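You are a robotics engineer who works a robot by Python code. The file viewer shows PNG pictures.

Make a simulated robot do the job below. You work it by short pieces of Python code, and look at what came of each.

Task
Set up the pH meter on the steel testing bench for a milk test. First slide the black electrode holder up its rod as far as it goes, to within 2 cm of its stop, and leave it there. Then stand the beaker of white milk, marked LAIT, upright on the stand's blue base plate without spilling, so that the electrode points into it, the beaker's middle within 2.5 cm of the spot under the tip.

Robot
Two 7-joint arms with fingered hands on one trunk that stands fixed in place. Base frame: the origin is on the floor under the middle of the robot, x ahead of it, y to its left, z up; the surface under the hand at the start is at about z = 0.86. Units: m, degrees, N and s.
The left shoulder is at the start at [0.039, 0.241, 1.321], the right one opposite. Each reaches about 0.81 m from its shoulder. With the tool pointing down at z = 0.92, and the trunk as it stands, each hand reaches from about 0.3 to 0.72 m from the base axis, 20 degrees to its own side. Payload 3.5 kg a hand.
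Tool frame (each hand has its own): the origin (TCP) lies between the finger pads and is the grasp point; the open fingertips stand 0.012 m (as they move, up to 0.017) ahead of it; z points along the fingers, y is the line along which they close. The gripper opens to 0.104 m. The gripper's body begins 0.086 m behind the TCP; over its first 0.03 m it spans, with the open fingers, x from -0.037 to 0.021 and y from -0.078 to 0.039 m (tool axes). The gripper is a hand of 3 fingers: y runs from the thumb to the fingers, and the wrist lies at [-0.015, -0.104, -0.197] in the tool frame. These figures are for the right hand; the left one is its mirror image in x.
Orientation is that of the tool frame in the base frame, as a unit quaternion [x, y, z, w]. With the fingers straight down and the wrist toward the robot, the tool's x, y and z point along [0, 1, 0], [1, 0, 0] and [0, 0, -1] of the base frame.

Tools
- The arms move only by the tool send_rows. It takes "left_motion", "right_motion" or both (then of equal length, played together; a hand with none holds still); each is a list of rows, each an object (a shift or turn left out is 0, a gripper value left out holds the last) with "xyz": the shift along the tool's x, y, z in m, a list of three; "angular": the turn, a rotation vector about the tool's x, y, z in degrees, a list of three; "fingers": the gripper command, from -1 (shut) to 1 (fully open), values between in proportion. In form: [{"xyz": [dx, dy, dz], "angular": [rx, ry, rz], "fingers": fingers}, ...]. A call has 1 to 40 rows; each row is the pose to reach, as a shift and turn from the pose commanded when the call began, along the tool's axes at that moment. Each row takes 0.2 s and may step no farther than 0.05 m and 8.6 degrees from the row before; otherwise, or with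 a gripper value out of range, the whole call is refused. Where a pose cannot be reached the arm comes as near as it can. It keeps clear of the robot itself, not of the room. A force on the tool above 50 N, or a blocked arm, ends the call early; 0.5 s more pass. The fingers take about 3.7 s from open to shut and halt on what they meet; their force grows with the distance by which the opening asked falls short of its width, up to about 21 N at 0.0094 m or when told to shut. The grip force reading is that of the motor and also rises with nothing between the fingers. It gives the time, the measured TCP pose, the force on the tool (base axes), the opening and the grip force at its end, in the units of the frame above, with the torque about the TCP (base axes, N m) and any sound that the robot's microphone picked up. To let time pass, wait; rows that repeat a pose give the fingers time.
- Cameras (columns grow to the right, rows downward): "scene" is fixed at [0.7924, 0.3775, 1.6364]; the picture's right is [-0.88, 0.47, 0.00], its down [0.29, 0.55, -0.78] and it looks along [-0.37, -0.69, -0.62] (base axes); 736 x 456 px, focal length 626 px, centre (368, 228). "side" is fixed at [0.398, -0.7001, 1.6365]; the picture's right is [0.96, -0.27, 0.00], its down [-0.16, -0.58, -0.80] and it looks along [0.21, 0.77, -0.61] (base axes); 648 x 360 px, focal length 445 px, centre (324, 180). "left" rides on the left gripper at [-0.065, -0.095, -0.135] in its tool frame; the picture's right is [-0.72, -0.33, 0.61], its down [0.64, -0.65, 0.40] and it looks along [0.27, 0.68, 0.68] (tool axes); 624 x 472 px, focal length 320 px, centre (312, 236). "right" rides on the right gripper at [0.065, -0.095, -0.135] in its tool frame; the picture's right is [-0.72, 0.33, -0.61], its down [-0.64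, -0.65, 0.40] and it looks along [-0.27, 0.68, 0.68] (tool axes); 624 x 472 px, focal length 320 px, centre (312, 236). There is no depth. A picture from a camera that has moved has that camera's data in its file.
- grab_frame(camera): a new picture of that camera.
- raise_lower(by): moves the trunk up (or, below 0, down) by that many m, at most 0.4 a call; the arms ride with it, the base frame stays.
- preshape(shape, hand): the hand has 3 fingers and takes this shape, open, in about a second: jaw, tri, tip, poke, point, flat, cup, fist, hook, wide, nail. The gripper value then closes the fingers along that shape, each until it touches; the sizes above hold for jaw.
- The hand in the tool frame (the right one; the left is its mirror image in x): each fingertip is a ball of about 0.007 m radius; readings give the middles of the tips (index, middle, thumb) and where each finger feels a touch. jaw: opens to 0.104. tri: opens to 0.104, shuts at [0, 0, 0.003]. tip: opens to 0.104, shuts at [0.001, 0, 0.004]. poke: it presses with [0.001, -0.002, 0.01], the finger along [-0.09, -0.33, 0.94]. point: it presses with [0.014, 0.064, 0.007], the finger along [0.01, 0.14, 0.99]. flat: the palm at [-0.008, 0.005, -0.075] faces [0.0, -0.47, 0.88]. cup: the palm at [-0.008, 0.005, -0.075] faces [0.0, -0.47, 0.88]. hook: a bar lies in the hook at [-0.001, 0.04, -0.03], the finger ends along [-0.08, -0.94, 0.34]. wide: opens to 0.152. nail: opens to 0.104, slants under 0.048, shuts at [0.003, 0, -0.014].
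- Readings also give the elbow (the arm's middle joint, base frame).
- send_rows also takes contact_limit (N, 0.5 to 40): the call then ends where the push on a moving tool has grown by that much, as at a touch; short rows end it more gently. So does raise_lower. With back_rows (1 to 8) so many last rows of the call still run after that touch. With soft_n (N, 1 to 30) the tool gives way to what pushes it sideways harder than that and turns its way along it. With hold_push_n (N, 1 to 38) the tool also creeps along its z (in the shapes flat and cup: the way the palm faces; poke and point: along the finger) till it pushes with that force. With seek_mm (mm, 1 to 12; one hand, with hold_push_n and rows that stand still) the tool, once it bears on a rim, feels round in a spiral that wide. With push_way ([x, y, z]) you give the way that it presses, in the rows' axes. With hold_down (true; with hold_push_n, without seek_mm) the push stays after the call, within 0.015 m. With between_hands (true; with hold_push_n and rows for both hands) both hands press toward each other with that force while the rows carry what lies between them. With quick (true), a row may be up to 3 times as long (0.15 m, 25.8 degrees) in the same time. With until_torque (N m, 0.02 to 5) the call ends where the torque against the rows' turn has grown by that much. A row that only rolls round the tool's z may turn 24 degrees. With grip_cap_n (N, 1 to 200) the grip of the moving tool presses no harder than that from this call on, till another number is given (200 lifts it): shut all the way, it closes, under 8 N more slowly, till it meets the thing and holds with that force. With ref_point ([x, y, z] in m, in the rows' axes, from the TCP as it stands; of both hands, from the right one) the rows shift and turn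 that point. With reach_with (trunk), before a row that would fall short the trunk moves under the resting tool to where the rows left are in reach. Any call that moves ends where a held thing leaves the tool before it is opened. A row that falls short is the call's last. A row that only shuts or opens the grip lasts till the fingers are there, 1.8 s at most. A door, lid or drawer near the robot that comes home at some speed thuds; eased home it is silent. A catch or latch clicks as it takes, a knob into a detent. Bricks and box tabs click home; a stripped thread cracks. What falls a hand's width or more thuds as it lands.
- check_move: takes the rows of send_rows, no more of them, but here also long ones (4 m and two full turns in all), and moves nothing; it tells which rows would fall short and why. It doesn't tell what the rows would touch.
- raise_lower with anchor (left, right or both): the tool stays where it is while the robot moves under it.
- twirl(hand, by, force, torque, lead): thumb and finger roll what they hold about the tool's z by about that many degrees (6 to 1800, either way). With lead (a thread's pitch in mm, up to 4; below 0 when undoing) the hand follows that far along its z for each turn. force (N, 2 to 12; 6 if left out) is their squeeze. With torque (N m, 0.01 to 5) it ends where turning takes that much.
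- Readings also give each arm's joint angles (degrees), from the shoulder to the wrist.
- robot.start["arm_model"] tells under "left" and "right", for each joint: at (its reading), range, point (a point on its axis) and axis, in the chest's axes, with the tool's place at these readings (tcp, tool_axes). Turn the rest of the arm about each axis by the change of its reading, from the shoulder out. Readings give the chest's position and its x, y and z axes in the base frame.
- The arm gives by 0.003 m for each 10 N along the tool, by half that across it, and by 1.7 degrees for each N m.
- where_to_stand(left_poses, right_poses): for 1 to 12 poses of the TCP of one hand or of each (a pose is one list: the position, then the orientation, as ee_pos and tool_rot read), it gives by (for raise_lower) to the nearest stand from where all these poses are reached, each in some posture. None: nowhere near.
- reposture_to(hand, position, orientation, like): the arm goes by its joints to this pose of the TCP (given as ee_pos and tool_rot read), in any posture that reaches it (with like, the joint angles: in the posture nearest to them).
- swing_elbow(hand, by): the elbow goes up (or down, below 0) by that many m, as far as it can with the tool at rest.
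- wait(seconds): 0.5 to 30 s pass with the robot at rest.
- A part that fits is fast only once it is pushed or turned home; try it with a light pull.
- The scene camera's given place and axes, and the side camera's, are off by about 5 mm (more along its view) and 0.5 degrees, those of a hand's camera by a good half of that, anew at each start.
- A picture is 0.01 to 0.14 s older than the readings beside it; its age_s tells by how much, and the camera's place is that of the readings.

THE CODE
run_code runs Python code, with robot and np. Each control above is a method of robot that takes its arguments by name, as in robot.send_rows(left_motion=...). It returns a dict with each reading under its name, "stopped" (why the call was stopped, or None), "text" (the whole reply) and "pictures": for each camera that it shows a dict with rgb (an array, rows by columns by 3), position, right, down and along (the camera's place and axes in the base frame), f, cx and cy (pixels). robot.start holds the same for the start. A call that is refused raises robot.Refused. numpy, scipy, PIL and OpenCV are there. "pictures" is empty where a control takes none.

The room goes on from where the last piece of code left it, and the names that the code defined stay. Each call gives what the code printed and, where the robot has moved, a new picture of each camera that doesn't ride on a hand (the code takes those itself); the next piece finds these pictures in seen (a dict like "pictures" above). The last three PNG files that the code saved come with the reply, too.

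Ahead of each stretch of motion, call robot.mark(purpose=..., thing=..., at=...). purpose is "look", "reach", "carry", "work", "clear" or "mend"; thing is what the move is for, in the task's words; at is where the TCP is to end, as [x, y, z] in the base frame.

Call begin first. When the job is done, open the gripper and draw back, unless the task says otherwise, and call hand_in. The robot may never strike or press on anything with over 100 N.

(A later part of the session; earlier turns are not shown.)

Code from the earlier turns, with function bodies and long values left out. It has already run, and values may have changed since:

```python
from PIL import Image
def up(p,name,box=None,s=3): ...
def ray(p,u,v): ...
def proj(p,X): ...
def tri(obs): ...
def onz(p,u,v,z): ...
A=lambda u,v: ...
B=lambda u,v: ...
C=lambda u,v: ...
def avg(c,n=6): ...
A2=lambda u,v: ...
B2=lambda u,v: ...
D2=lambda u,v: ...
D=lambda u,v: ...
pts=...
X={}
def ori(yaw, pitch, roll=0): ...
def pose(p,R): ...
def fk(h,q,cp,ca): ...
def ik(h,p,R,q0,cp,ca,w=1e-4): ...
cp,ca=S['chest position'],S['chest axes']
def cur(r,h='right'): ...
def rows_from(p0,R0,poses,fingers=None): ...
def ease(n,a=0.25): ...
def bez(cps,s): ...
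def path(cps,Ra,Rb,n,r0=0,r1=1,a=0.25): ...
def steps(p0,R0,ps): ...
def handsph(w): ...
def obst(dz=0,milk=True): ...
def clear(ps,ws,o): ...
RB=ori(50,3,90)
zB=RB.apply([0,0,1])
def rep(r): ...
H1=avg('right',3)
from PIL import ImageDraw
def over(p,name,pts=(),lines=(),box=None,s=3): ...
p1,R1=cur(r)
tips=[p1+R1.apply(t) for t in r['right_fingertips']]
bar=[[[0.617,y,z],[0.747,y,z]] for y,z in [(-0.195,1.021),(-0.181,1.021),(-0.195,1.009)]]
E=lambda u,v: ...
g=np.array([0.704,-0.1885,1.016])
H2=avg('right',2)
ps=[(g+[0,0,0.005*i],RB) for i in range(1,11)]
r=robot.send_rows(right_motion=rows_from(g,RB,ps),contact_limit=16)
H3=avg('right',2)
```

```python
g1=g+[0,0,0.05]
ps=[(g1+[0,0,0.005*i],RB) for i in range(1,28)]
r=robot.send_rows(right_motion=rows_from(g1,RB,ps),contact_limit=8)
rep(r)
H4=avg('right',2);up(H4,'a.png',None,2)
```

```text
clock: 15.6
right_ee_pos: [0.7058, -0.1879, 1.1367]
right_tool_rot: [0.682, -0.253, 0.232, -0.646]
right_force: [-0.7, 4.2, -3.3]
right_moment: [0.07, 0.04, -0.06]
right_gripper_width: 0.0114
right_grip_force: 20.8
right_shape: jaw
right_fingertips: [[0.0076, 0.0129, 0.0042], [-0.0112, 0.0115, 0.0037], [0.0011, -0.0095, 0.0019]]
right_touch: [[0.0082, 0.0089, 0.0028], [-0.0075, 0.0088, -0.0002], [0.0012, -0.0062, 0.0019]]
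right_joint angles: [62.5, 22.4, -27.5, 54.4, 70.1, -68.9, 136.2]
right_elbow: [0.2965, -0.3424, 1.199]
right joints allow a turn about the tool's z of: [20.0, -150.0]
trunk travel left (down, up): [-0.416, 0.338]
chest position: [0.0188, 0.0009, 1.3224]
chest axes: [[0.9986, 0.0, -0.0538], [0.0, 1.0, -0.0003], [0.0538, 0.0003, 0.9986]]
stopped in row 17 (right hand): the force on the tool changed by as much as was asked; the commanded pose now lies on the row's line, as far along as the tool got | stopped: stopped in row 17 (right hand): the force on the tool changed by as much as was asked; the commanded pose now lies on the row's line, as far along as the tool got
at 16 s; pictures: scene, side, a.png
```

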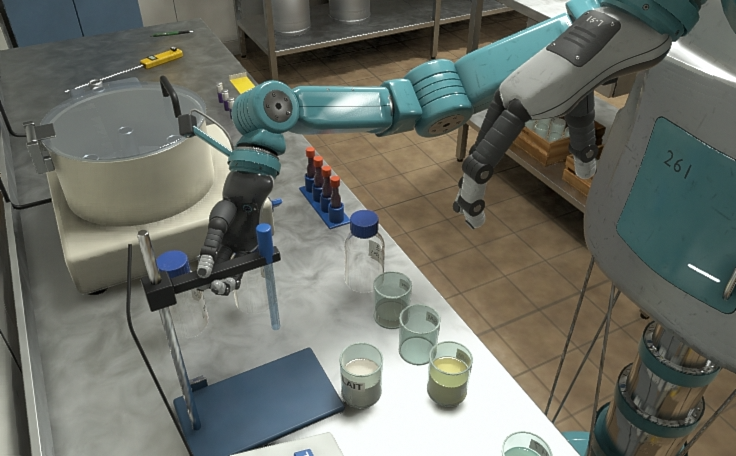

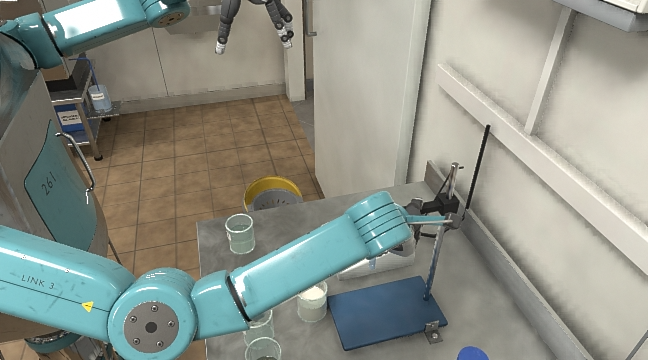

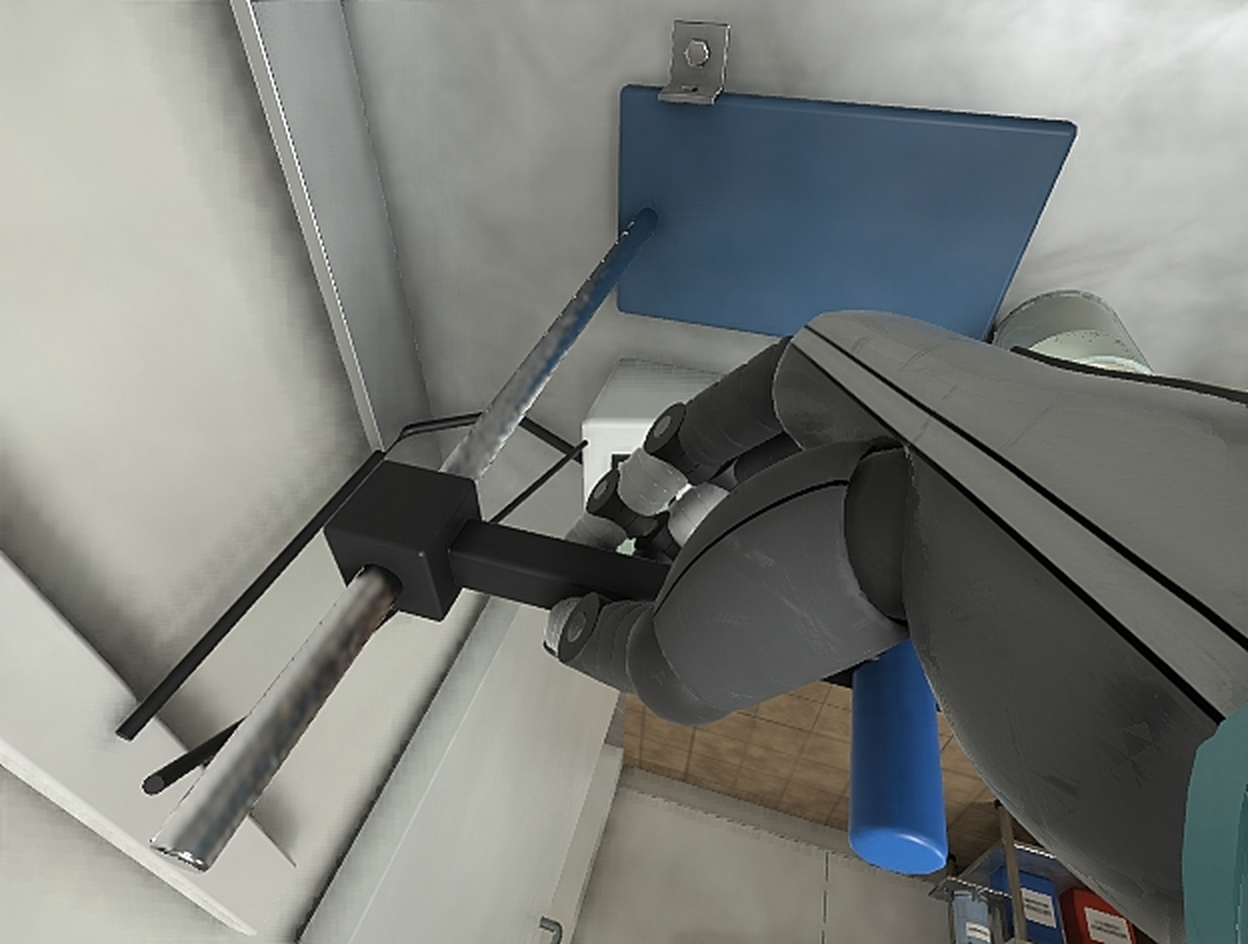

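```python
g2=g+[0,0,0.1205]
ps=[(g2+[0,0,d],RB) for d in (0.002,0.004)]
r=robot.send_rows(right_motion=rows_from(g2,RB,ps),contact_limit=16)
rep(r)
H5=avg('right',2);up(H5,'a.png',None,2)
```

```text
clock: 16.4
right_ee_pos: [0.7058, -0.1878, 1.137]
right_tool_rot: [0.681, -0.252, 0.232, -0.647]
right_force: [-1.8, 4.1, -7.4]
right_moment: [0.11, 0.07, -0.02]
right_gripper_width: 0.0112
right_grip_force: 20.6
right_shape: jaw
right_fingertips: [[0.0076, 0.0129, 0.0042], [-0.0112, 0.0115, 0.0037], [0.0011, -0.0095, 0.0019]]
right_touch: [[0.0076, 0.0091, 0.0032], [-0.0084, 0.0087, 0.0005], [0.0015, -0.0051, 0.0023]]
right_joint angles: [62.3, 22.4, -27.3, 54.6, 70.2, -68.8, 136.1]
right_elbow: [0.2965, -0.343, 1.202]
right joints allow a turn about the tool's z of: [20.0, -150.0]
trunk travel left (down, up): [-0.416, 0.338]
chest position: [0.0217, -0.0002, 1.322]
chest axes: [[0.9985, 0.0, -0.054], [0.0, 1.0, -0.0003], [0.054, 0.0003, 0.9985]] | stopped: None
at 16 s; pictures: scene, side, a.png
```

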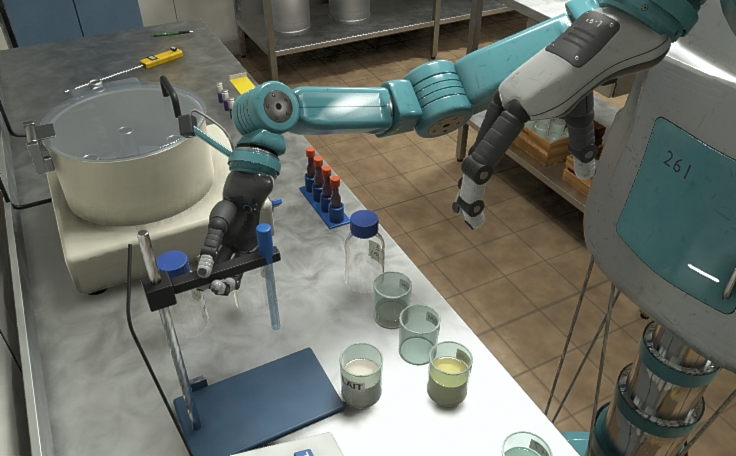

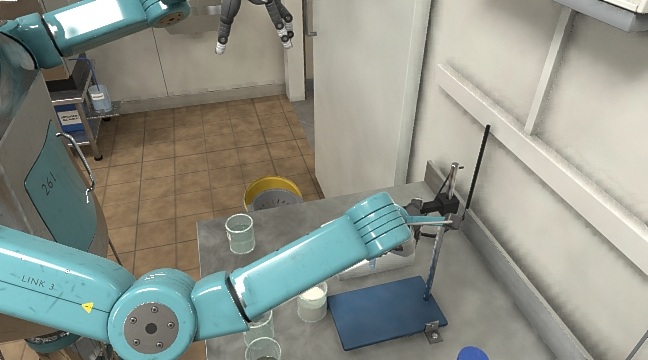

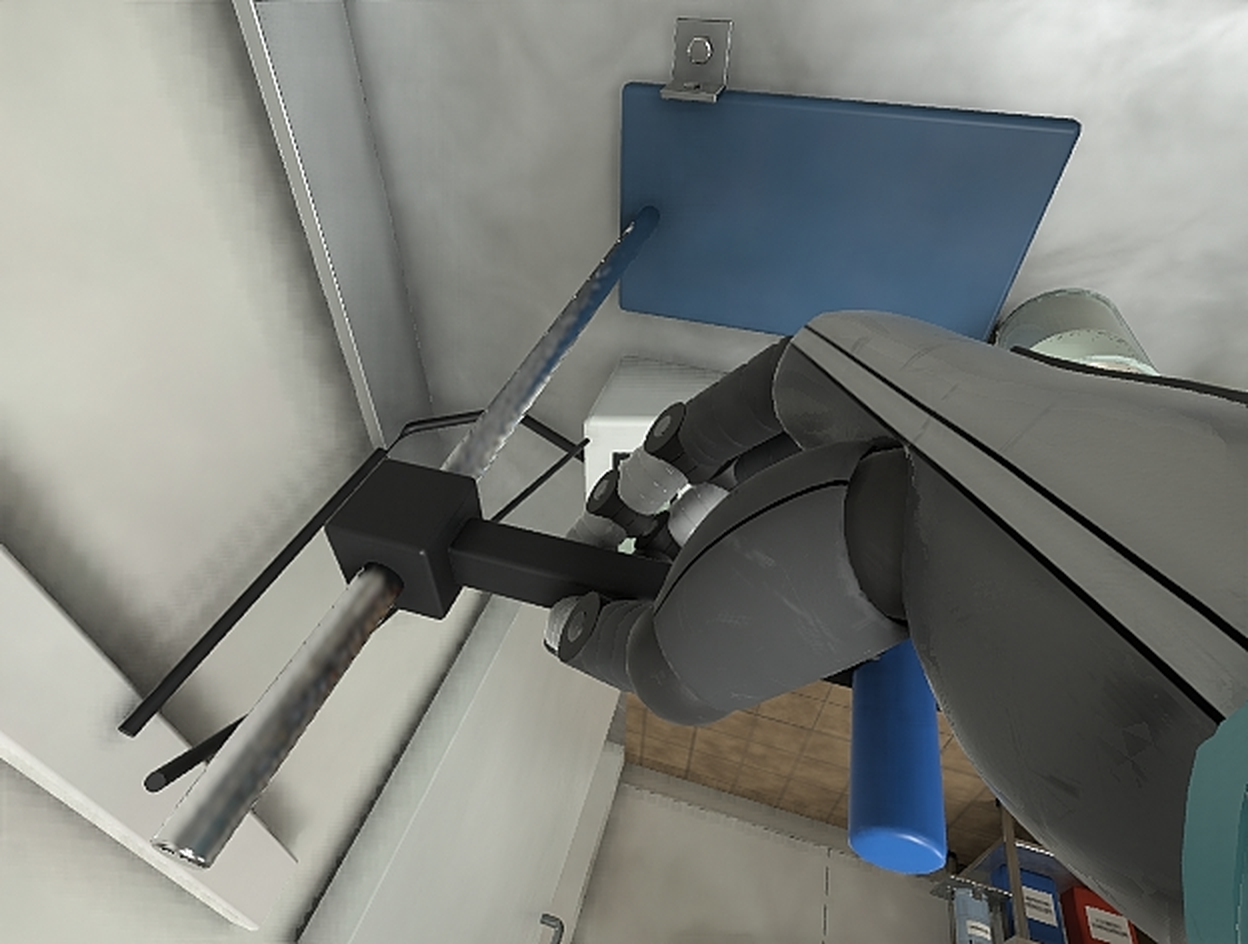

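```python
g3=g2+[0,0,0.004]
RK=ori(35,52);zK=RK.apply([0,0,1])
k0=np.array([0.5255,-0.143,0.913]);prek=k0-0.06*zK
def obst2(milk=True):
    o=obst(0.12,milk)
    for x in (0.65,0.665,0.68): o['bar%.3f'%x]=(x,-0.188,0.008,1.129,1.142)
    return o
ps=path([g3,g3-0.12*zB,[0.54,-0.29,1.12],prek-0.09*zK,prek],RB,RK,26,0.12,0.95,a=0.2)
fs=np.minimum(1,np.linspace(-0.3,1.3,26))
print(steps(g3,RB,ps));print(clear(ps,0.052*(1+fs),obst2()))
print(robot.check_move(right_motion=rows_from(g3,RB,ps+[(k0,RK),(np.array([0.632,-0.188,0.925]),RK)]))['text'])
q=r['right_joint angles']
for p,R in ps[::2]+[(k0,RK),(np.array([0.632,-0.188,0.925]),RK)]:
    q,e,a=ik('right',p,R,q,cp,ca);J=fk('right',q,cp,ca)[2];print(p,q.round(0),round(e,4),J[3],J[5])
```

```text
(np.float64(0.01780186361773624), np.float64(5.108974329671334))
{'b1': (0.134, 6), 'b2': (0.087, 11), 'b3': (0.069, 18), 'k1': (0.026, 25), 'k2': (0.037, 25), 'k3': (0.063, 25), 'el': (0.022, 0), 'barend': (0.033, 4), 'rod': (0.037, 0), 'blk': (0.025, 0), 'milk': (0.035, 25), 'bar0.650': (0.018, 3), 'bar0.665': (0.01, 2), 'bar0.680': (0.007, 1)}
every row is in reach
right fingertips at the last pose, as now bent (base frame): [[0.648, -0.193, 0.928], [0.634, -0.2, 0.917], [0.629, -0.178, 0.925]]
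[ 0.7019 -0.191   1.1407] [ 62.  23. -27.  55.  70. -69. 136.] 0.0 [ 0.2939 -0.3461  1.198 ] [ 0.5672 -0.328   1.2553]
[ 0.6861 -0.2079  1.1413] [ 59.  27. -26.  62.  71. -71. 138.] 0.0 [ 0.2806 -0.3641  1.1883] [ 0.5515 -0.345   1.2559]
[ 0.6597 -0.2301  1.1398] [ 54.  32. -24.  71.  72. -72. 139.] 0.0 [ 0.2587 -0.3898  1.1772] [ 0.5255 -0.3648  1.2578]
[ 0.6306 -0.2464  1.1347] [ 51.  38. -26.  80.  70. -74. 138.] 0.0 [ 0.2373 -0.415   1.1747] [ 0.4976 -0.3687  1.2666]
[ 0.6015 -0.2547  1.1255] [ 47.  43. -27.  90.  66. -75. 137.] 0.0 [ 0.2157 -0.436   1.1735] [ 0.4682 -0.3626  1.2693]
[ 0.5732 -0.2556  1.1125] [ 43.  47. -29. 100.  61. -75. 137.] 0.0 [ 0.1957 -0.4523  1.1733] [ 0.4382 -0.3474  1.2655]
[ 0.5466 -0.2498  1.0957] [ 40.  50. -31. 109.  53. -75. 138.] 0.0 [ 0.1798 -0.4625  1.1723] [ 0.4086 -0.3244  1.2553]
[ 0.5229 -0.2386  1.0756] [ 37.  52. -35. 116.  43. -77. 139.] 0.0 [ 0.17   -0.4655  1.1679] [ 0.3806 -0.2954  1.2386]
[ 0.5036 -0.2233  1.0526] [ 35.  50. -41. 121.  32. -79. 139.] 0.0 [ 0.1669 -0.4604  1.158 ] [ 0.3558 -0.2622  1.216 ]
[ 0.4901 -0.2056  1.0275] [ 34.  47. -48. 123.  19. -83. 138.] 0.0 [ 0.169  -0.4474  1.1434] [ 0.3359 -0.2272  1.1882]
[ 0.4843 -0.1875  1.0012] [ 34.  43. -56. 122.   6. -86. 135.] 0.0 [ 0.1747 -0.4286  1.1275] [ 0.3229 -0.193   1.156 ]
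[ 0.4874 -0.1725  0.9767] [ 35.  39. -62. 117.  -4. -86. 133.] 0.0 [ 0.1824 -0.4086  1.115 ] [ 0.3189 -0.1645  1.1237]
[ 0.4941 -0.1651  0.9622] [ 35.  37. -64. 113.  -6. -85. 133.] 0.0 [ 0.1854 -0.3985  1.1092] [ 0.325  -0.156   1.1084]
[ 0.5255 -0.143   0.913 ] [ 36.  29. -66.  98.  -9. -77. 135.] 0.0 [ 0.1982 -0.362   1.0948] [ 0.3564 -0.1339  1.0592]
[ 0.632 -0.188  0.925] [ 47.  25. -63.  75.   1. -60. 127.] 0.0 [ 0.2444 -0.3451  1.1257] [ 0.4629 -0.1789  1.0712]
at 16 s; pictures: scene, side
```

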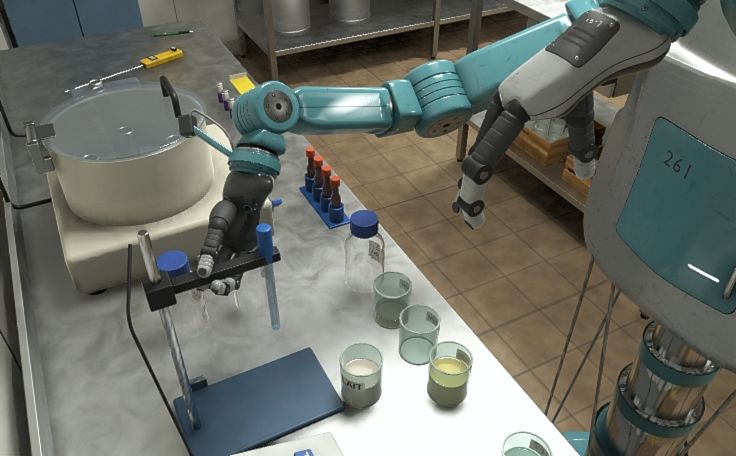

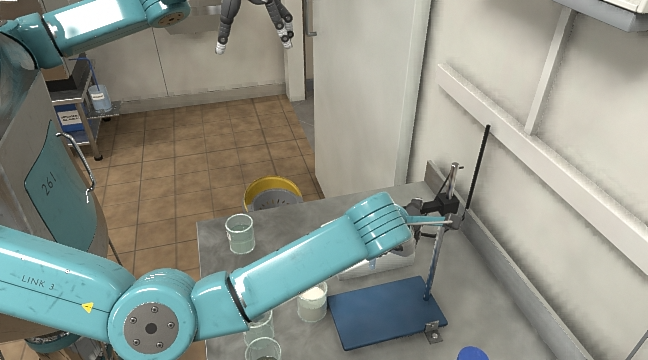

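```python
robot.mark(purpose='clear',thing='black electrode holder',at=[float(v) for v in g3])
r=robot.send_rows(right_motion=[{'fingers':-0.2}])
print(r['right_gripper_width'],r['right_ee_pos'],r['right_force'],r['stopped'])
if r['right_gripper_width']>0.03:
    ps=path([g3,g3-0.12*zB-[0,0,0.006],[0.54,-0.29,1.12],prek-0.09*zK,prek],RB,RK,22,0.12,0.95,a=0.2)
    fs=np.minimum(1,np.linspace(-0.1,1.3,22))
    robot.mark(purpose='reach',thing='beaker of white milk marked LAIT',at=[float(v) for v in k0])
    r=robot.send_rows(right_motion=rows_from(g3,RB,ps,fs))
rep(r)
H6=avg('right',3)
def circ(c,rad): return [np.array(c)+rad*np.array([np.cos(t),np.sin(t),0]) for t in np.linspace(0,2*np.pi,50)]
over(H6,'a.png',[[0.632,-0.188,1.012],[0.632,-0.188,0.872]],[circ([0.5255,-0.143,0.933],0.031),circ([0.5255,-0.143,0.86],0.031)],None,2)
```

```text
0.0408 [0.7059, -0.1875, 1.1365] [0.5, -0.3, 0.6] None
clock: 23.4
right_ee_pos: [0.4968, -0.1641, 0.9611]
right_tool_rot: [0.902, 0.283, 0.311, -0.099]
right_force: [-0.4, 0.3, -0.1]
right_moment: [-0.02, 0.02, 0.0]
right_gripper_width: 0.1026
right_grip_force: 0.1
right_shape: jaw
right_fingertips: [[0.0063, 0.0542, 0.0034], [-0.0104, 0.0587, 0.0039], [-0.0003, -0.0589, 0.0021]]
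right_joint angles: [35.0, 35.9, -63.6, 112.9, -6.0, -84.8, 132.8]
right_elbow: [0.1859, -0.3978, 1.1073]
right joints allow a turn about the tool's z of: [90.0, -90.0]
trunk travel left (down, up): [-0.416, 0.338]
chest position: [0.019, 0.0003, 1.322]
chest axes: [[0.9986, 0.0, -0.0534], [0.0, 1.0, 0.0], [0.0534, 0.0, 0.9986]] | stopped: None
at 23 s; pictures: scene, side, a.png
```

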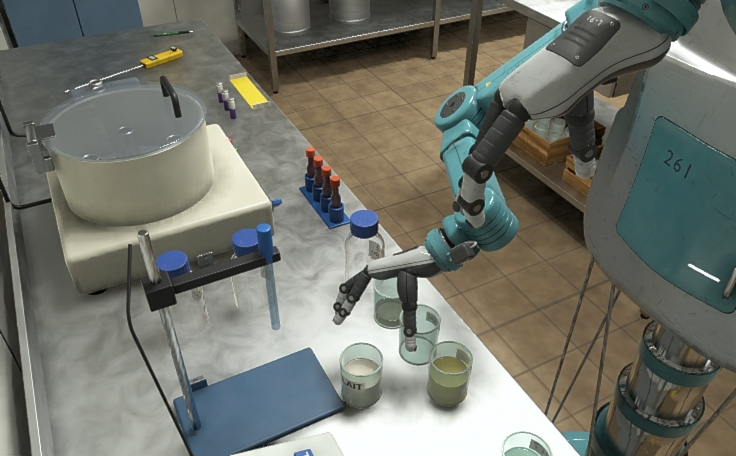

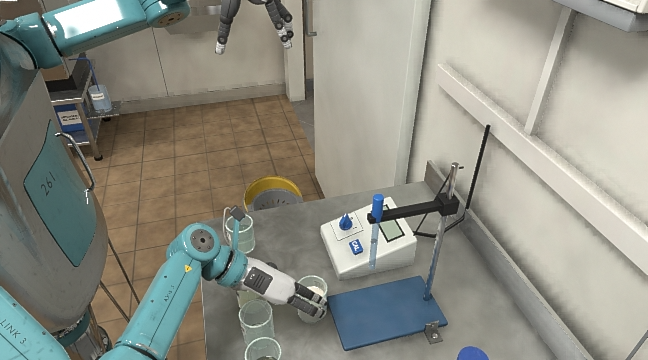

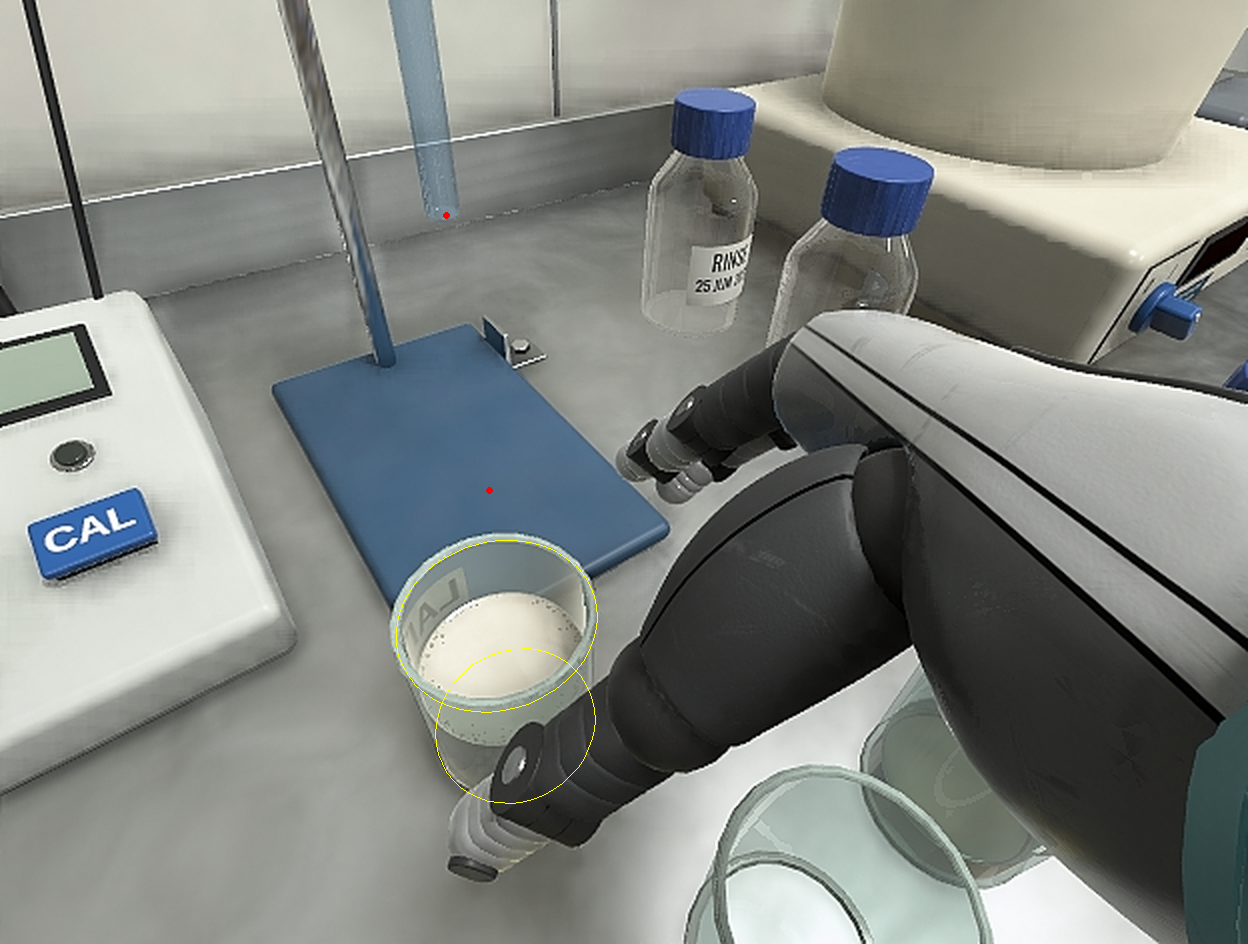

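```python
k0=np.array([0.5258,-0.143,0.913])
ps=path([prek,k0],RK,RK,7,a=0.4)
r=robot.send_rows(right_motion=rows_from(prek,RK,ps+[ps[-1]],[1,1,0.95,0.9,0.8,0.7,0.6,-0.2]),grip_cap_n=12)
rep(r)
H7=avg('right',3)
over(H7,'a.png',[[0.632,-0.188,1.012],[0.632,-0.188,0.872]],[circ([0.5255,-0.143,0.933],0.031),circ([0.5255,-0.143,0.86],0.031)],None,2)
up(avg('scene',3),'b.png',(300,280,480,430),6)
```

```text
clock: 26.6
right_ee_pos: [0.5268, -0.144, 0.9149]
right_tool_rot: [0.902, 0.283, 0.311, -0.098]
right_force: [0.4, -0.8, -0.4]
right_moment: [-0.02, -0.03, 0.01]
right_gripper_width: 0.0521
right_grip_force: 12.1
right_shape: jaw
right_fingertips: [[0.0064, 0.0331, 0.0032], [-0.0109, 0.0348, 0.0036], [-0.0006, -0.0339, 0.0027]]
right_touch: [[0.0047, 0.028, 0.0029], [-0.0099, 0.0303, 0.0048], [-0.001, -0.0288, 0.0012]]
right_joint angles: [35.9, 28.7, -65.9, 97.8, -9.1, -76.7, 134.9]
right_elbow: [0.1955, -0.3642, 1.0949]
right joints allow a turn about the tool's z of: [150.0, -90.0]
trunk travel left (down, up): [-0.416, 0.338]
chest position: [0.019, 0.0003, 1.322]
chest axes: [[0.9986, 0.0, -0.0534], [0.0, 1.0, 0.0], [0.0534, 0.0, 0.9986]] | stopped: None
at 27 s; pictures: scene, side, a.png, b.png
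```

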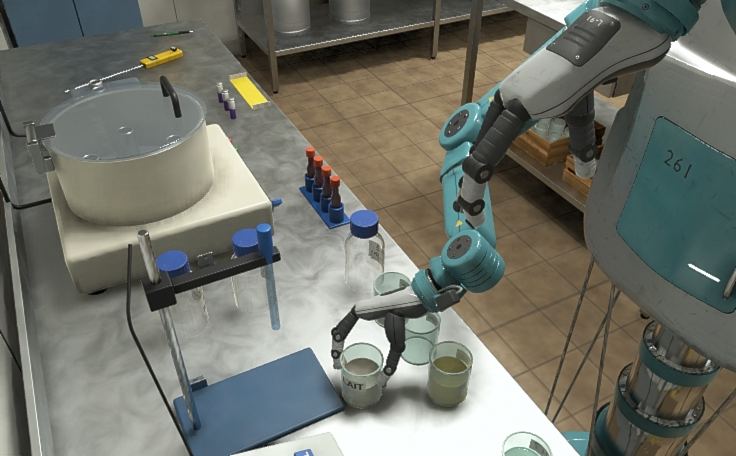

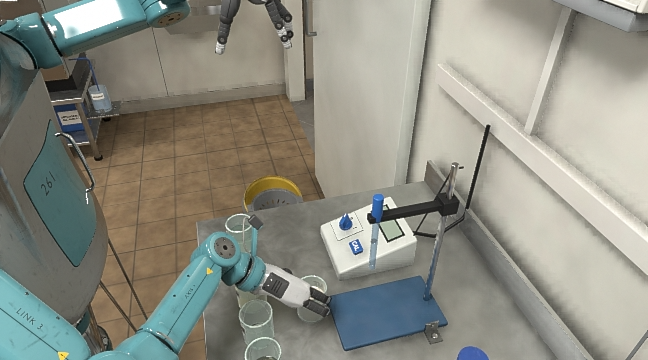

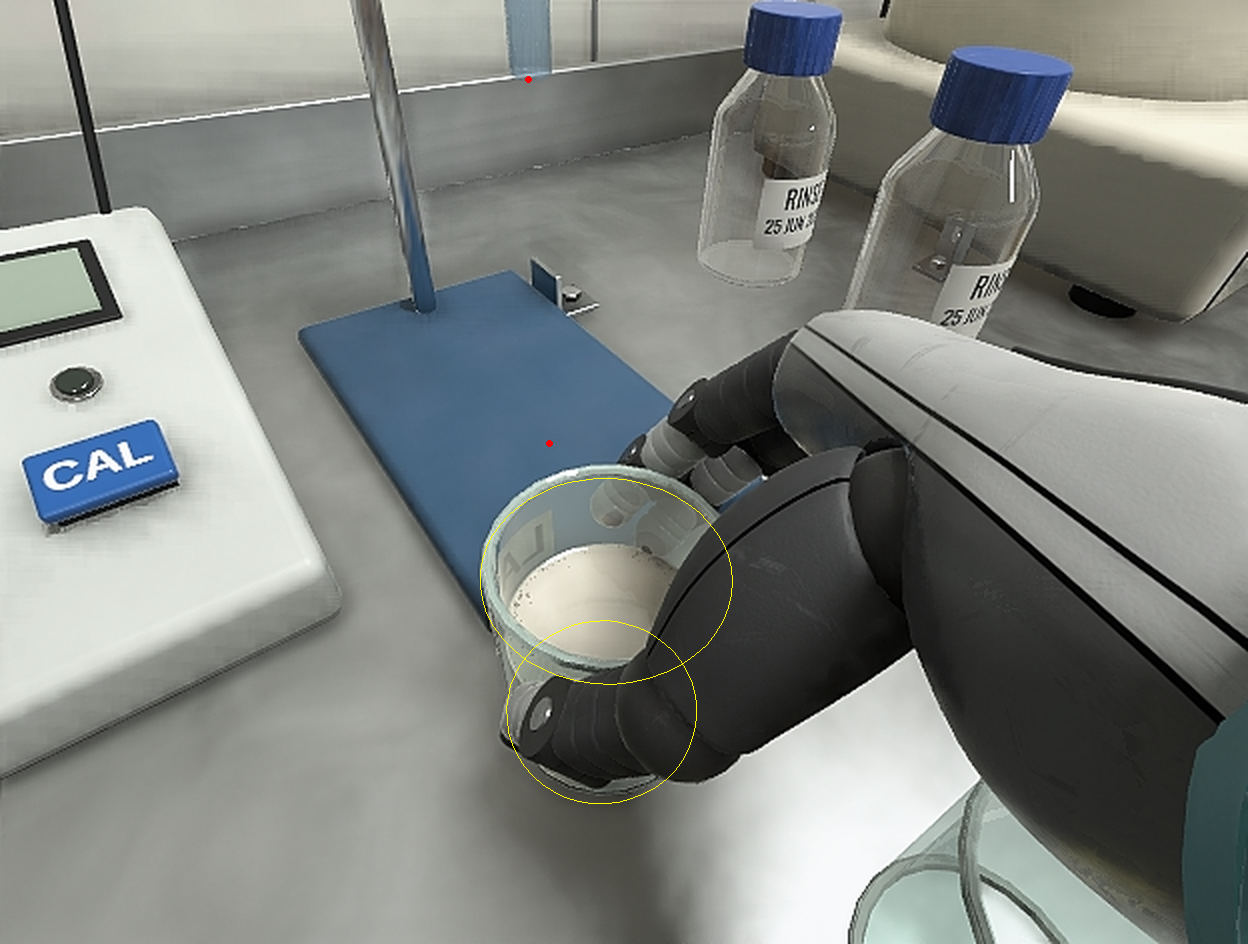

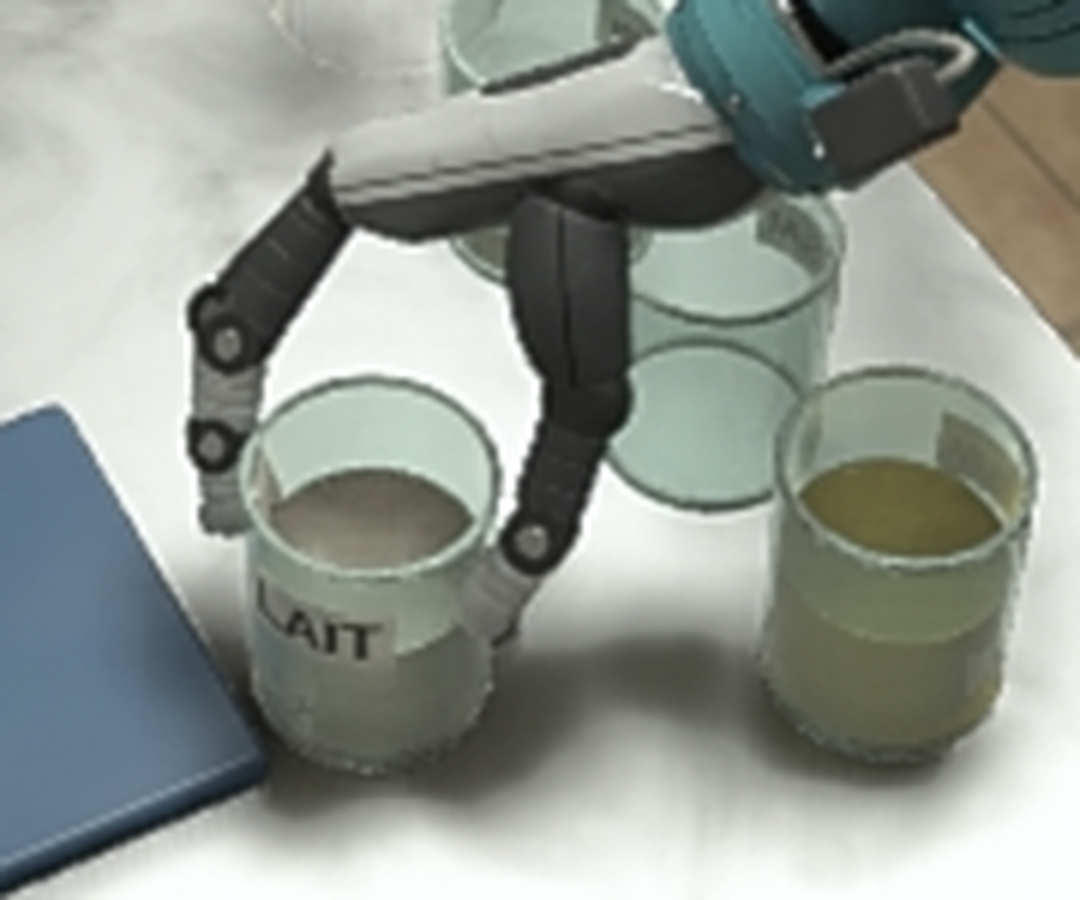

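```python
kT=np.array([0.631,-0.188,0.925])
robot.mark(purpose='carry',thing='beaker of white milk marked LAIT',at=[float(v) for v in kT])
k1=k0+[0,0,0.028]
ps=path([k0,k1],RK,RK,6,a=0.45)
r=robot.send_rows(right_motion=rows_from(k0,RK,ps))
rep(r)
H8=avg('right',2);up(H8,'a.png',(180,180,440,430),4)
a=H7['rgb'][300:335,250:330];b=H8['rgb'][300:335,250:330]
print('diff',np.abs(a-b).mean())
if r['stopped'] is None and r['right_force'][2]<-0.9 and r['right_gripper_width']>0.049 and np.abs(a-b).mean()<14:
    k2=kT+[0,0,0.007]
    ps=path([k1,k1+[0.04,-0.02,0.003],kT+[-0.005,0.002,0.022],k2],RK,RK,14,a=0.4)
    r=robot.send_rows(right_motion=rows_from(k1,RK,ps))
    rep(r)
    H9=avg('right',2);over(H9,'b.png',[[0.632,-0.188,1.012]],[circ([0.632,-0.188,0.953],0.031),circ([0.632,-0.188,0.879],0.03)],None,2)
```

```text
clock: 28.2
right_ee_pos: [0.5281, -0.1427, 0.9425]
right_tool_rot: [0.902, 0.283, 0.311, -0.099]
right_force: [-0.1, 0.0, -2.1]
right_moment: [0.02, 0.0, 0.02]
right_gripper_width: 0.052
right_grip_force: 12.1
right_shape: jaw
right_fingertips: [[0.005, 0.0324, 0.0039], [-0.0118, 0.034, 0.0043], [-0.0006, -0.0339, 0.0027]]
right_touch: [[0.0041, 0.0281, 0.0024], [-0.0111, 0.0307, 0.0051], [-0.001, -0.0292, 0.0018]]
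right_joint angles: [37.0, 29.6, -64.0, 102.4, -6.8, -80.6, 132.2]
right_elbow: [0.206, -0.3696, 1.0987]
right joints allow a turn about the tool's z of: [140.0, -90.0]
trunk travel left (down, up): [-0.416, 0.338]
chest position: [0.0191, 0.0002, 1.322]
chest axes: [[0.9986, 0.0, -0.0534], [0.0, 1.0, 0.0001], [0.0534, -0.0001, 0.9986]] | stopped: None
diff 9.40904761904762
clock: 31.4
right_ee_pos: [0.6326, -0.1886, 0.9333]
right_tool_rot: [0.902, 0.283, 0.311, -0.098]
right_force: [-0.7, 0.2, -1.0]
right_moment: [-0.01, -0.01, -0.05]
right_gripper_width: 0.0515
right_grip_force: 12.2
right_shape: jaw
right_fingertips: [[0.005, 0.0324, 0.0039], [-0.0114, 0.0339, 0.0048], [-0.0006, -0.0339, 0.0027]]
right_touch: [[0.0032, 0.0277, 0.0037], [-0.01, 0.03, 0.005], [-0.002, -0.0297, 0.0019]]
right_joint angles: [46.8, 25.6, -61.6, 76.3, 1.2, -61.8, 125.8]
right_elbow: [0.2447, -0.3453, 1.1268]
right joints allow a turn about the tool's z of: [90.0, -130.0]
trunk travel left (down, up): [-0.416, 0.338]
chest position: [0.0192, 0.0002, 1.3217]
chest axes: [[0.9986, 0.0, -0.0536], [0.0, 1.0, 0.0001], [0.0536, -0.0001, 0.9986]] | stopped: None
at 31 s; pictures: scene, side, a.png, b.png
```

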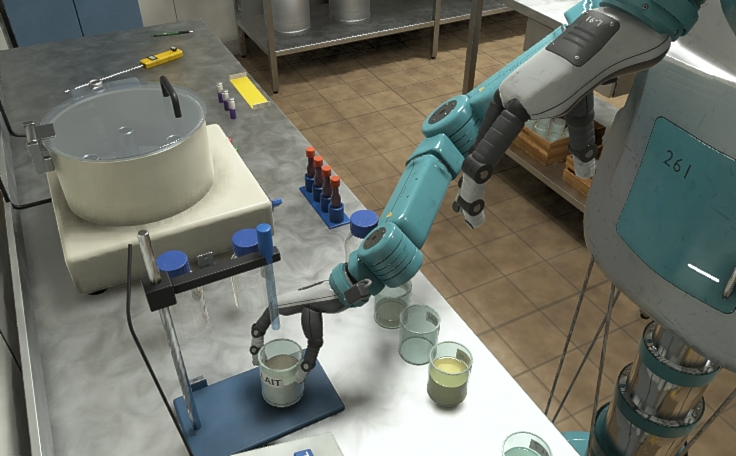

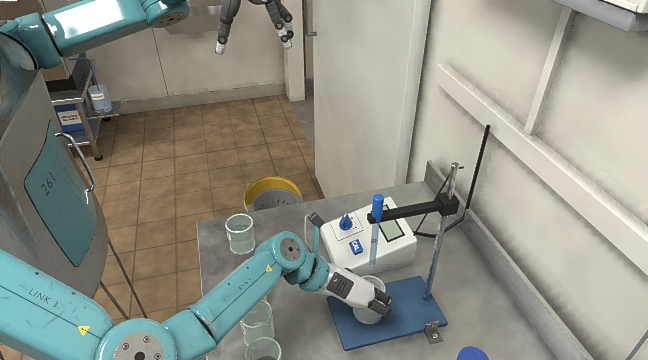

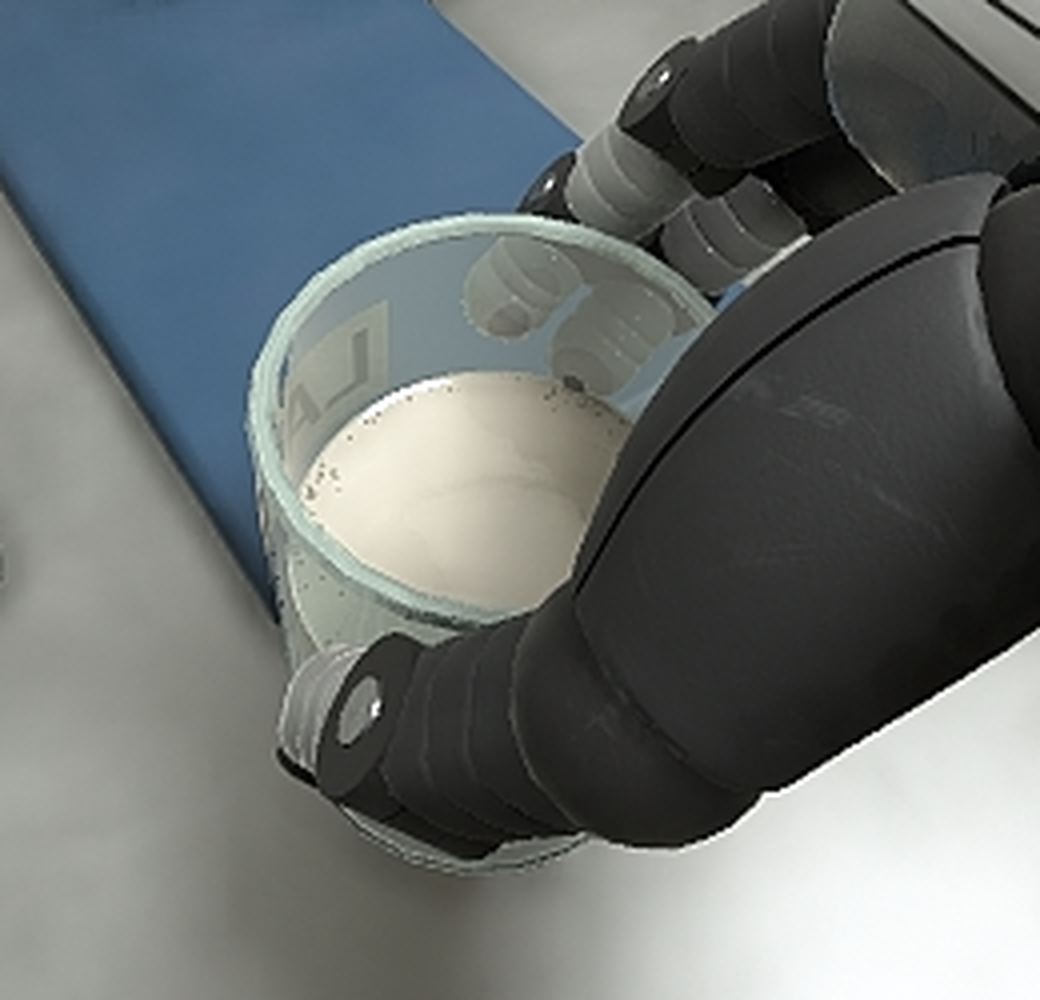

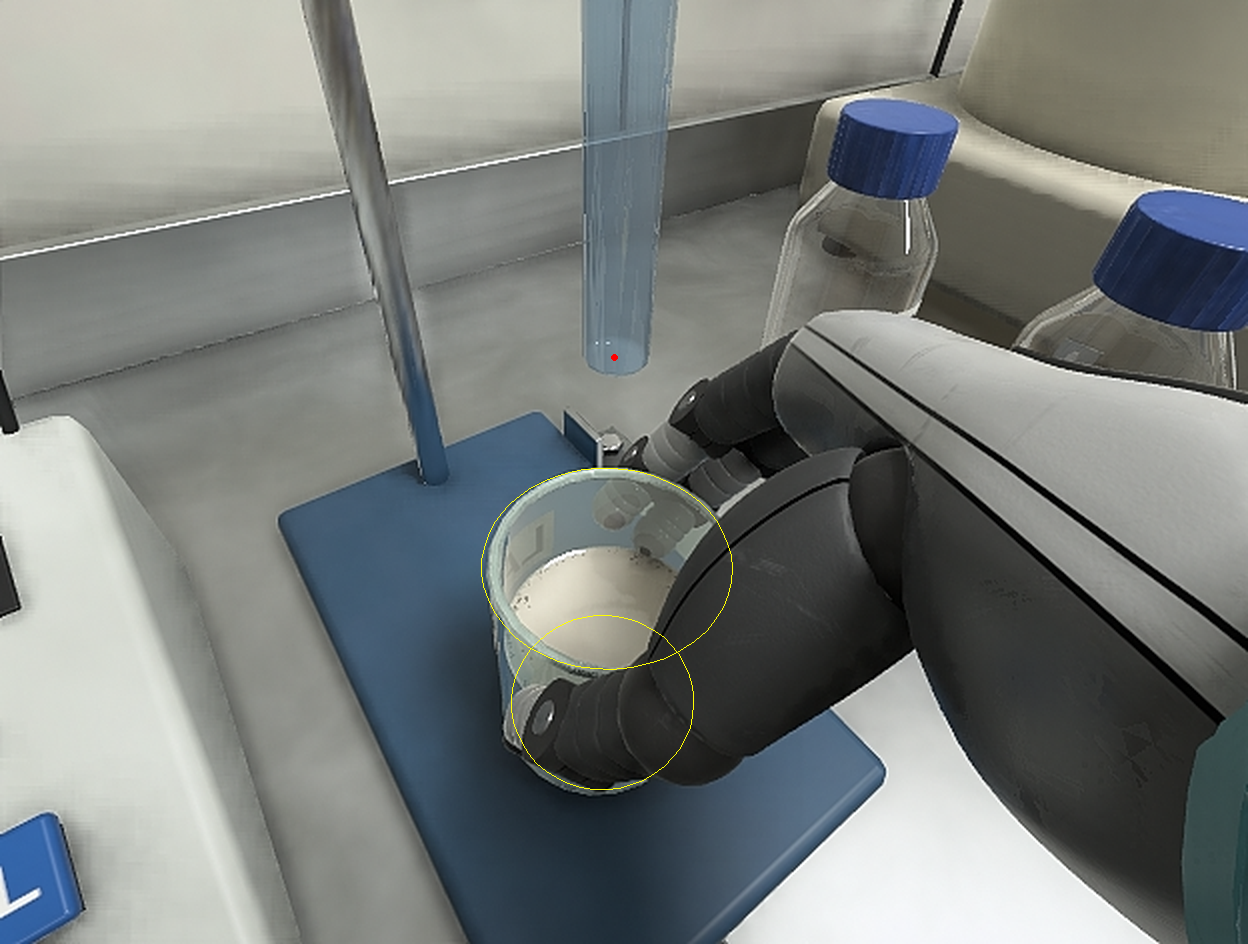

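```python
ps=[(k2-[0,0,0.0017*i],RK) for i in range(1,9)]
r=robot.send_rows(right_motion=rows_from(k2,RK,ps),contact_limit=2.5)
rep(r)
H10=avg('right',2);up(H10,'a.png',(180,180,440,430),4)
up(avg('scene',3),'b.png',(220,290,360,430),7)
```

```text
clock: 33.1
right_ee_pos: [0.6321, -0.1887, 0.9271]
right_tool_rot: [0.902, 0.283, 0.311, -0.099]
right_force: [0.2, -0.4, -0.5]
right_moment: [-0.02, 0.0, -0.02]
right_gripper_width: 0.0515
right_grip_force: 12.1
right_shape: jaw
right_fingertips: [[0.0059, 0.032, 0.0043], [-0.0114, 0.0339, 0.0048], [-0.0006, -0.0339, 0.0027]]
right_touch: [[0.0041, 0.0277, 0.0032], [-0.0103, 0.0301, 0.0051], [-0.0006, -0.0299, 0.0016]]
right_joint angles: [46.4, 24.9, -61.5, 75.0, 0.5, -60.9, 125.9]
right_elbow: [0.2452, -0.3449, 1.1226]
right joints allow a turn about the tool's z of: [90.0, -130.0]
trunk travel left (down, up): [-0.416, 0.338]
chest position: [0.019, 0.0003, 1.3217]
chest axes: [[0.9986, 0.0, -0.0534], [0.0, 1.0, 0.0], [0.0534, 0.0, 0.9986]]
stopped in row 6 (right hand): the force on the tool changed by as much as was asked; the commanded pose now lies on the row's line, as far along as the tool got | stopped: stopped in row 6 (right hand): the force on the tool changed by as much as was asked; the commanded pose now lies on the row's line, as far along as the tool got
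at 33 s; pictures: scene, side, a.png, b.png
```

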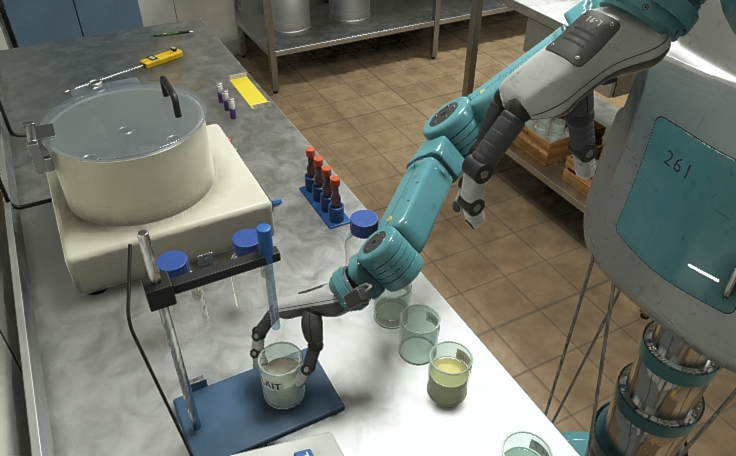

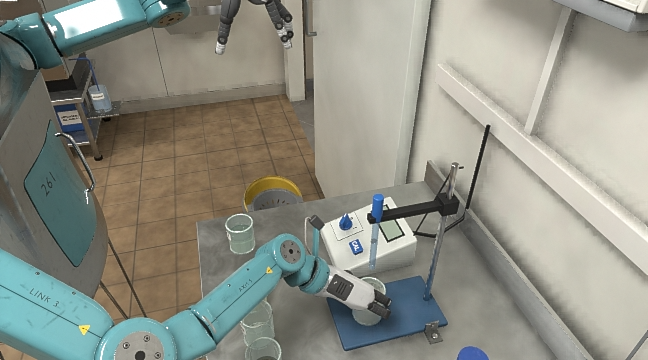

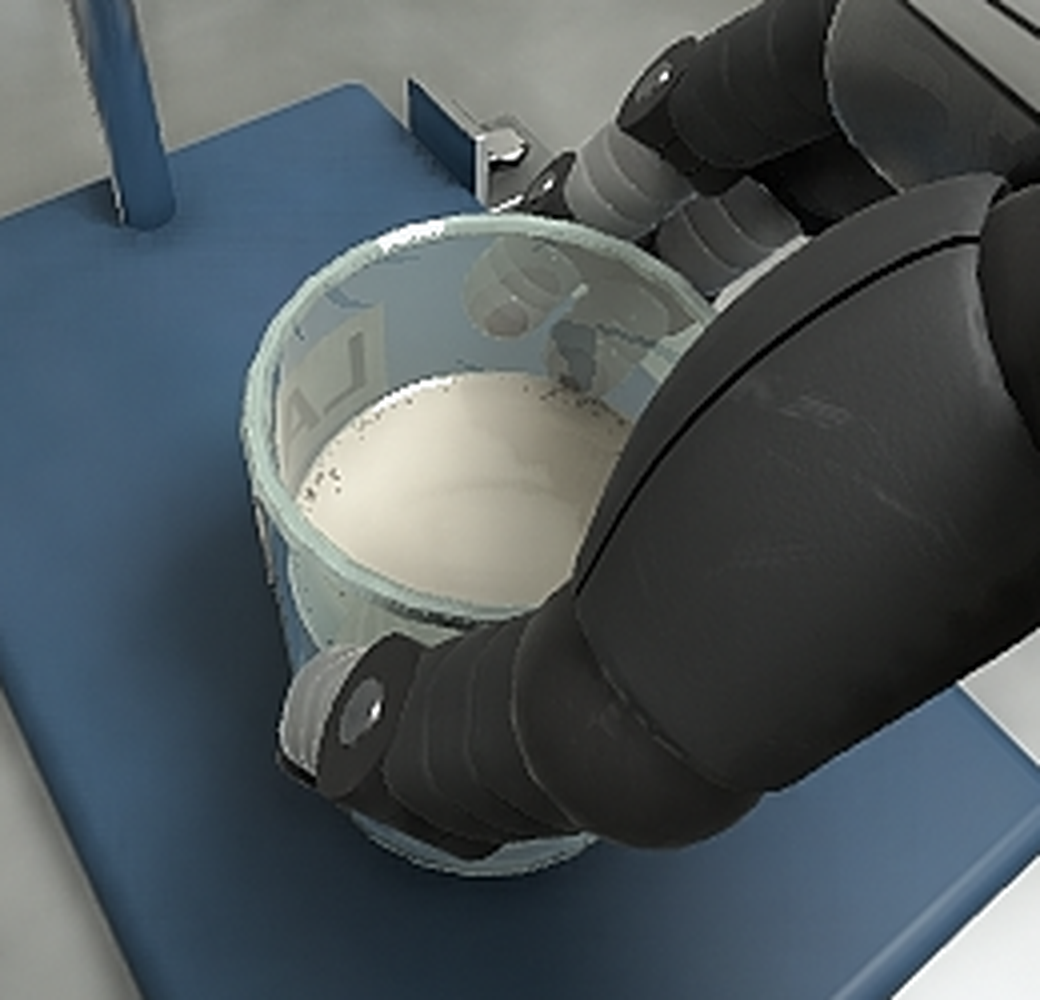

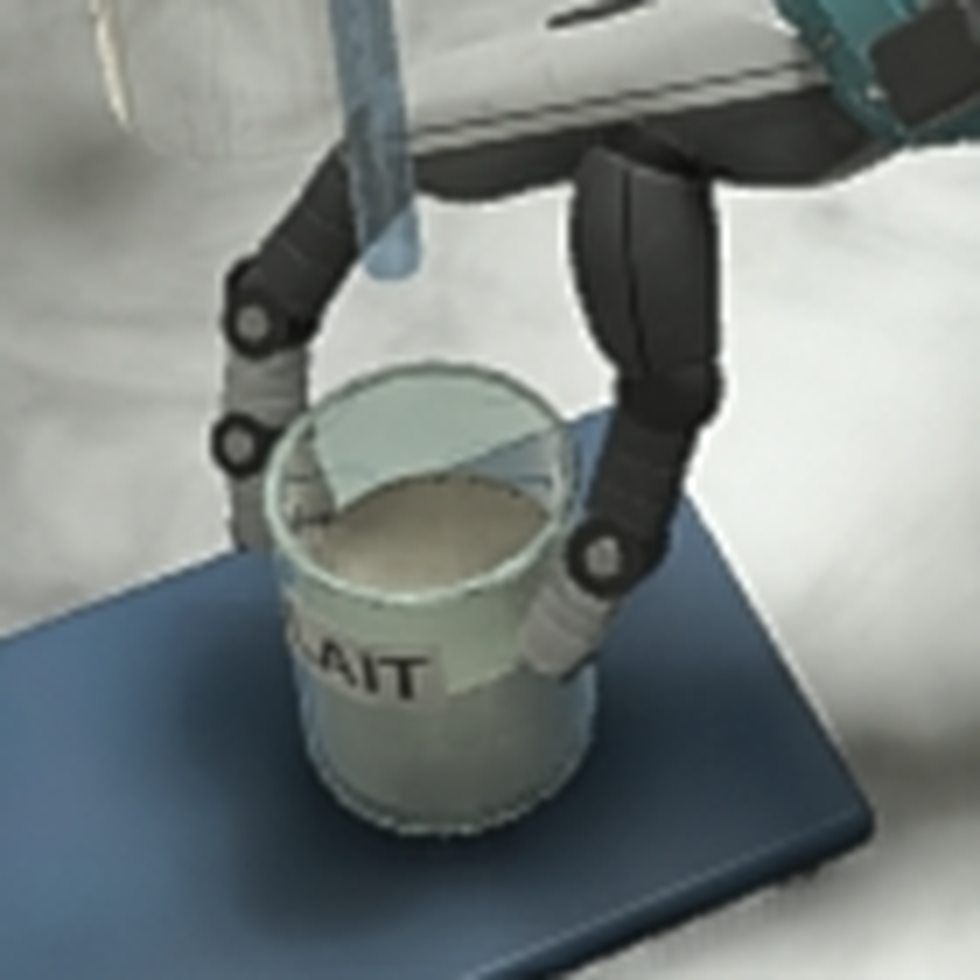

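```python
k3=np.array([0.631,-0.188,0.926]);kE=np.array([0.50,-0.27,1.10])
ps=path([k3,k3-0.08*zK,kE],RK,RK,14,a=0.35)
o=obst2(False);o['milk']=(0.632,-0.188,0.031,0.872,0.946)
c=clear(ps,0.09,o);print(c)
chk=robot.check_move(right_motion=rows_from(k3,RK,ps))['text'];print(chk)
if min(v[0] for v in c.values())>0.006 and chk.startswith('every'):
    robot.mark(purpose='clear',thing='beaker of white milk marked LAIT',at=[float(v) for v in kE])
    r=robot.send_rows(right_motion=[{'fingers':0.75}]);print(r['right_gripper_width'],r['right_fingertips'])
    if r['right_gripper_width']>0.08:
        r=robot.send_rows(right_motion=rows_from(k3,RK,ps,1))
    rep(r)
F={c:avg(c,4) for c in ['scene','side','left','right']}
up(F['scene'],'a.png',(130,210,360,440),5)
up(F['side'],'b.png',(320,160,480,350),6)
up(F['right'],'c.png',None,2)
```

```text
{'b1': (0.121, 2), 'b2': (0.068, 6), 'b3': (0.098, 4), 'k1': (0.097, 0), 'k2': (0.07, 0), 'k3': (0.08, 0), 'el': (0.034, 0), 'barend': (0.073, 3), 'rod': (0.087, 0), 'blk': (0.17, 4), 'bar0.650': (0.096, 1), 'bar0.665': (0.108, 1), 'bar0.680': (0.121, 0), 'milk': (0.009, 0)}
every row is in reach
right fingertips at the last pose, as now bent (base frame): [[0.526, -0.292, 1.102], [0.516, -0.301, 1.09], [0.483, -0.241, 1.099]]
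0.0927 [[0.0066, 0.0529, 0.0047], [-0.0106, 0.0518, 0.0043], [0.0004, -0.0543, 0.0023]]
clock: 37.9
right_ee_pos: [0.5015, -0.2705, 1.1001]
right_tool_rot: [0.902, 0.283, 0.31, -0.099]
right_force: [0.2, -0.4, 0.1]
right_moment: [-0.01, 0.02, -0.05]
right_gripper_width: 0.1018
right_grip_force: 0.1
right_shape: jaw
right_fingertips: [[0.0064, 0.0592, 0.003], [-0.0111, 0.0592, 0.004], [0.001, -0.0603, 0.0019]]
right_joint angles: [43.6, 58.0, -48.9, 128.8, 20.1, -86.3, 124.0]
right_elbow: [0.1697, -0.4874, 1.1988]
right joints allow a turn about the tool's z of: [70.0, -360.0]
trunk travel left (down, up): [-0.416, 0.338]
chest position: [0.0184, 0.0003, 1.3227]
chest axes: [[0.9986, 0.0, -0.053], [0.0, 1.0, 0.0001], [0.053, -0.0001, 0.9986]] | stopped: None
at 38 s; pictures: scene, side, a.png, b.png, c.png
```

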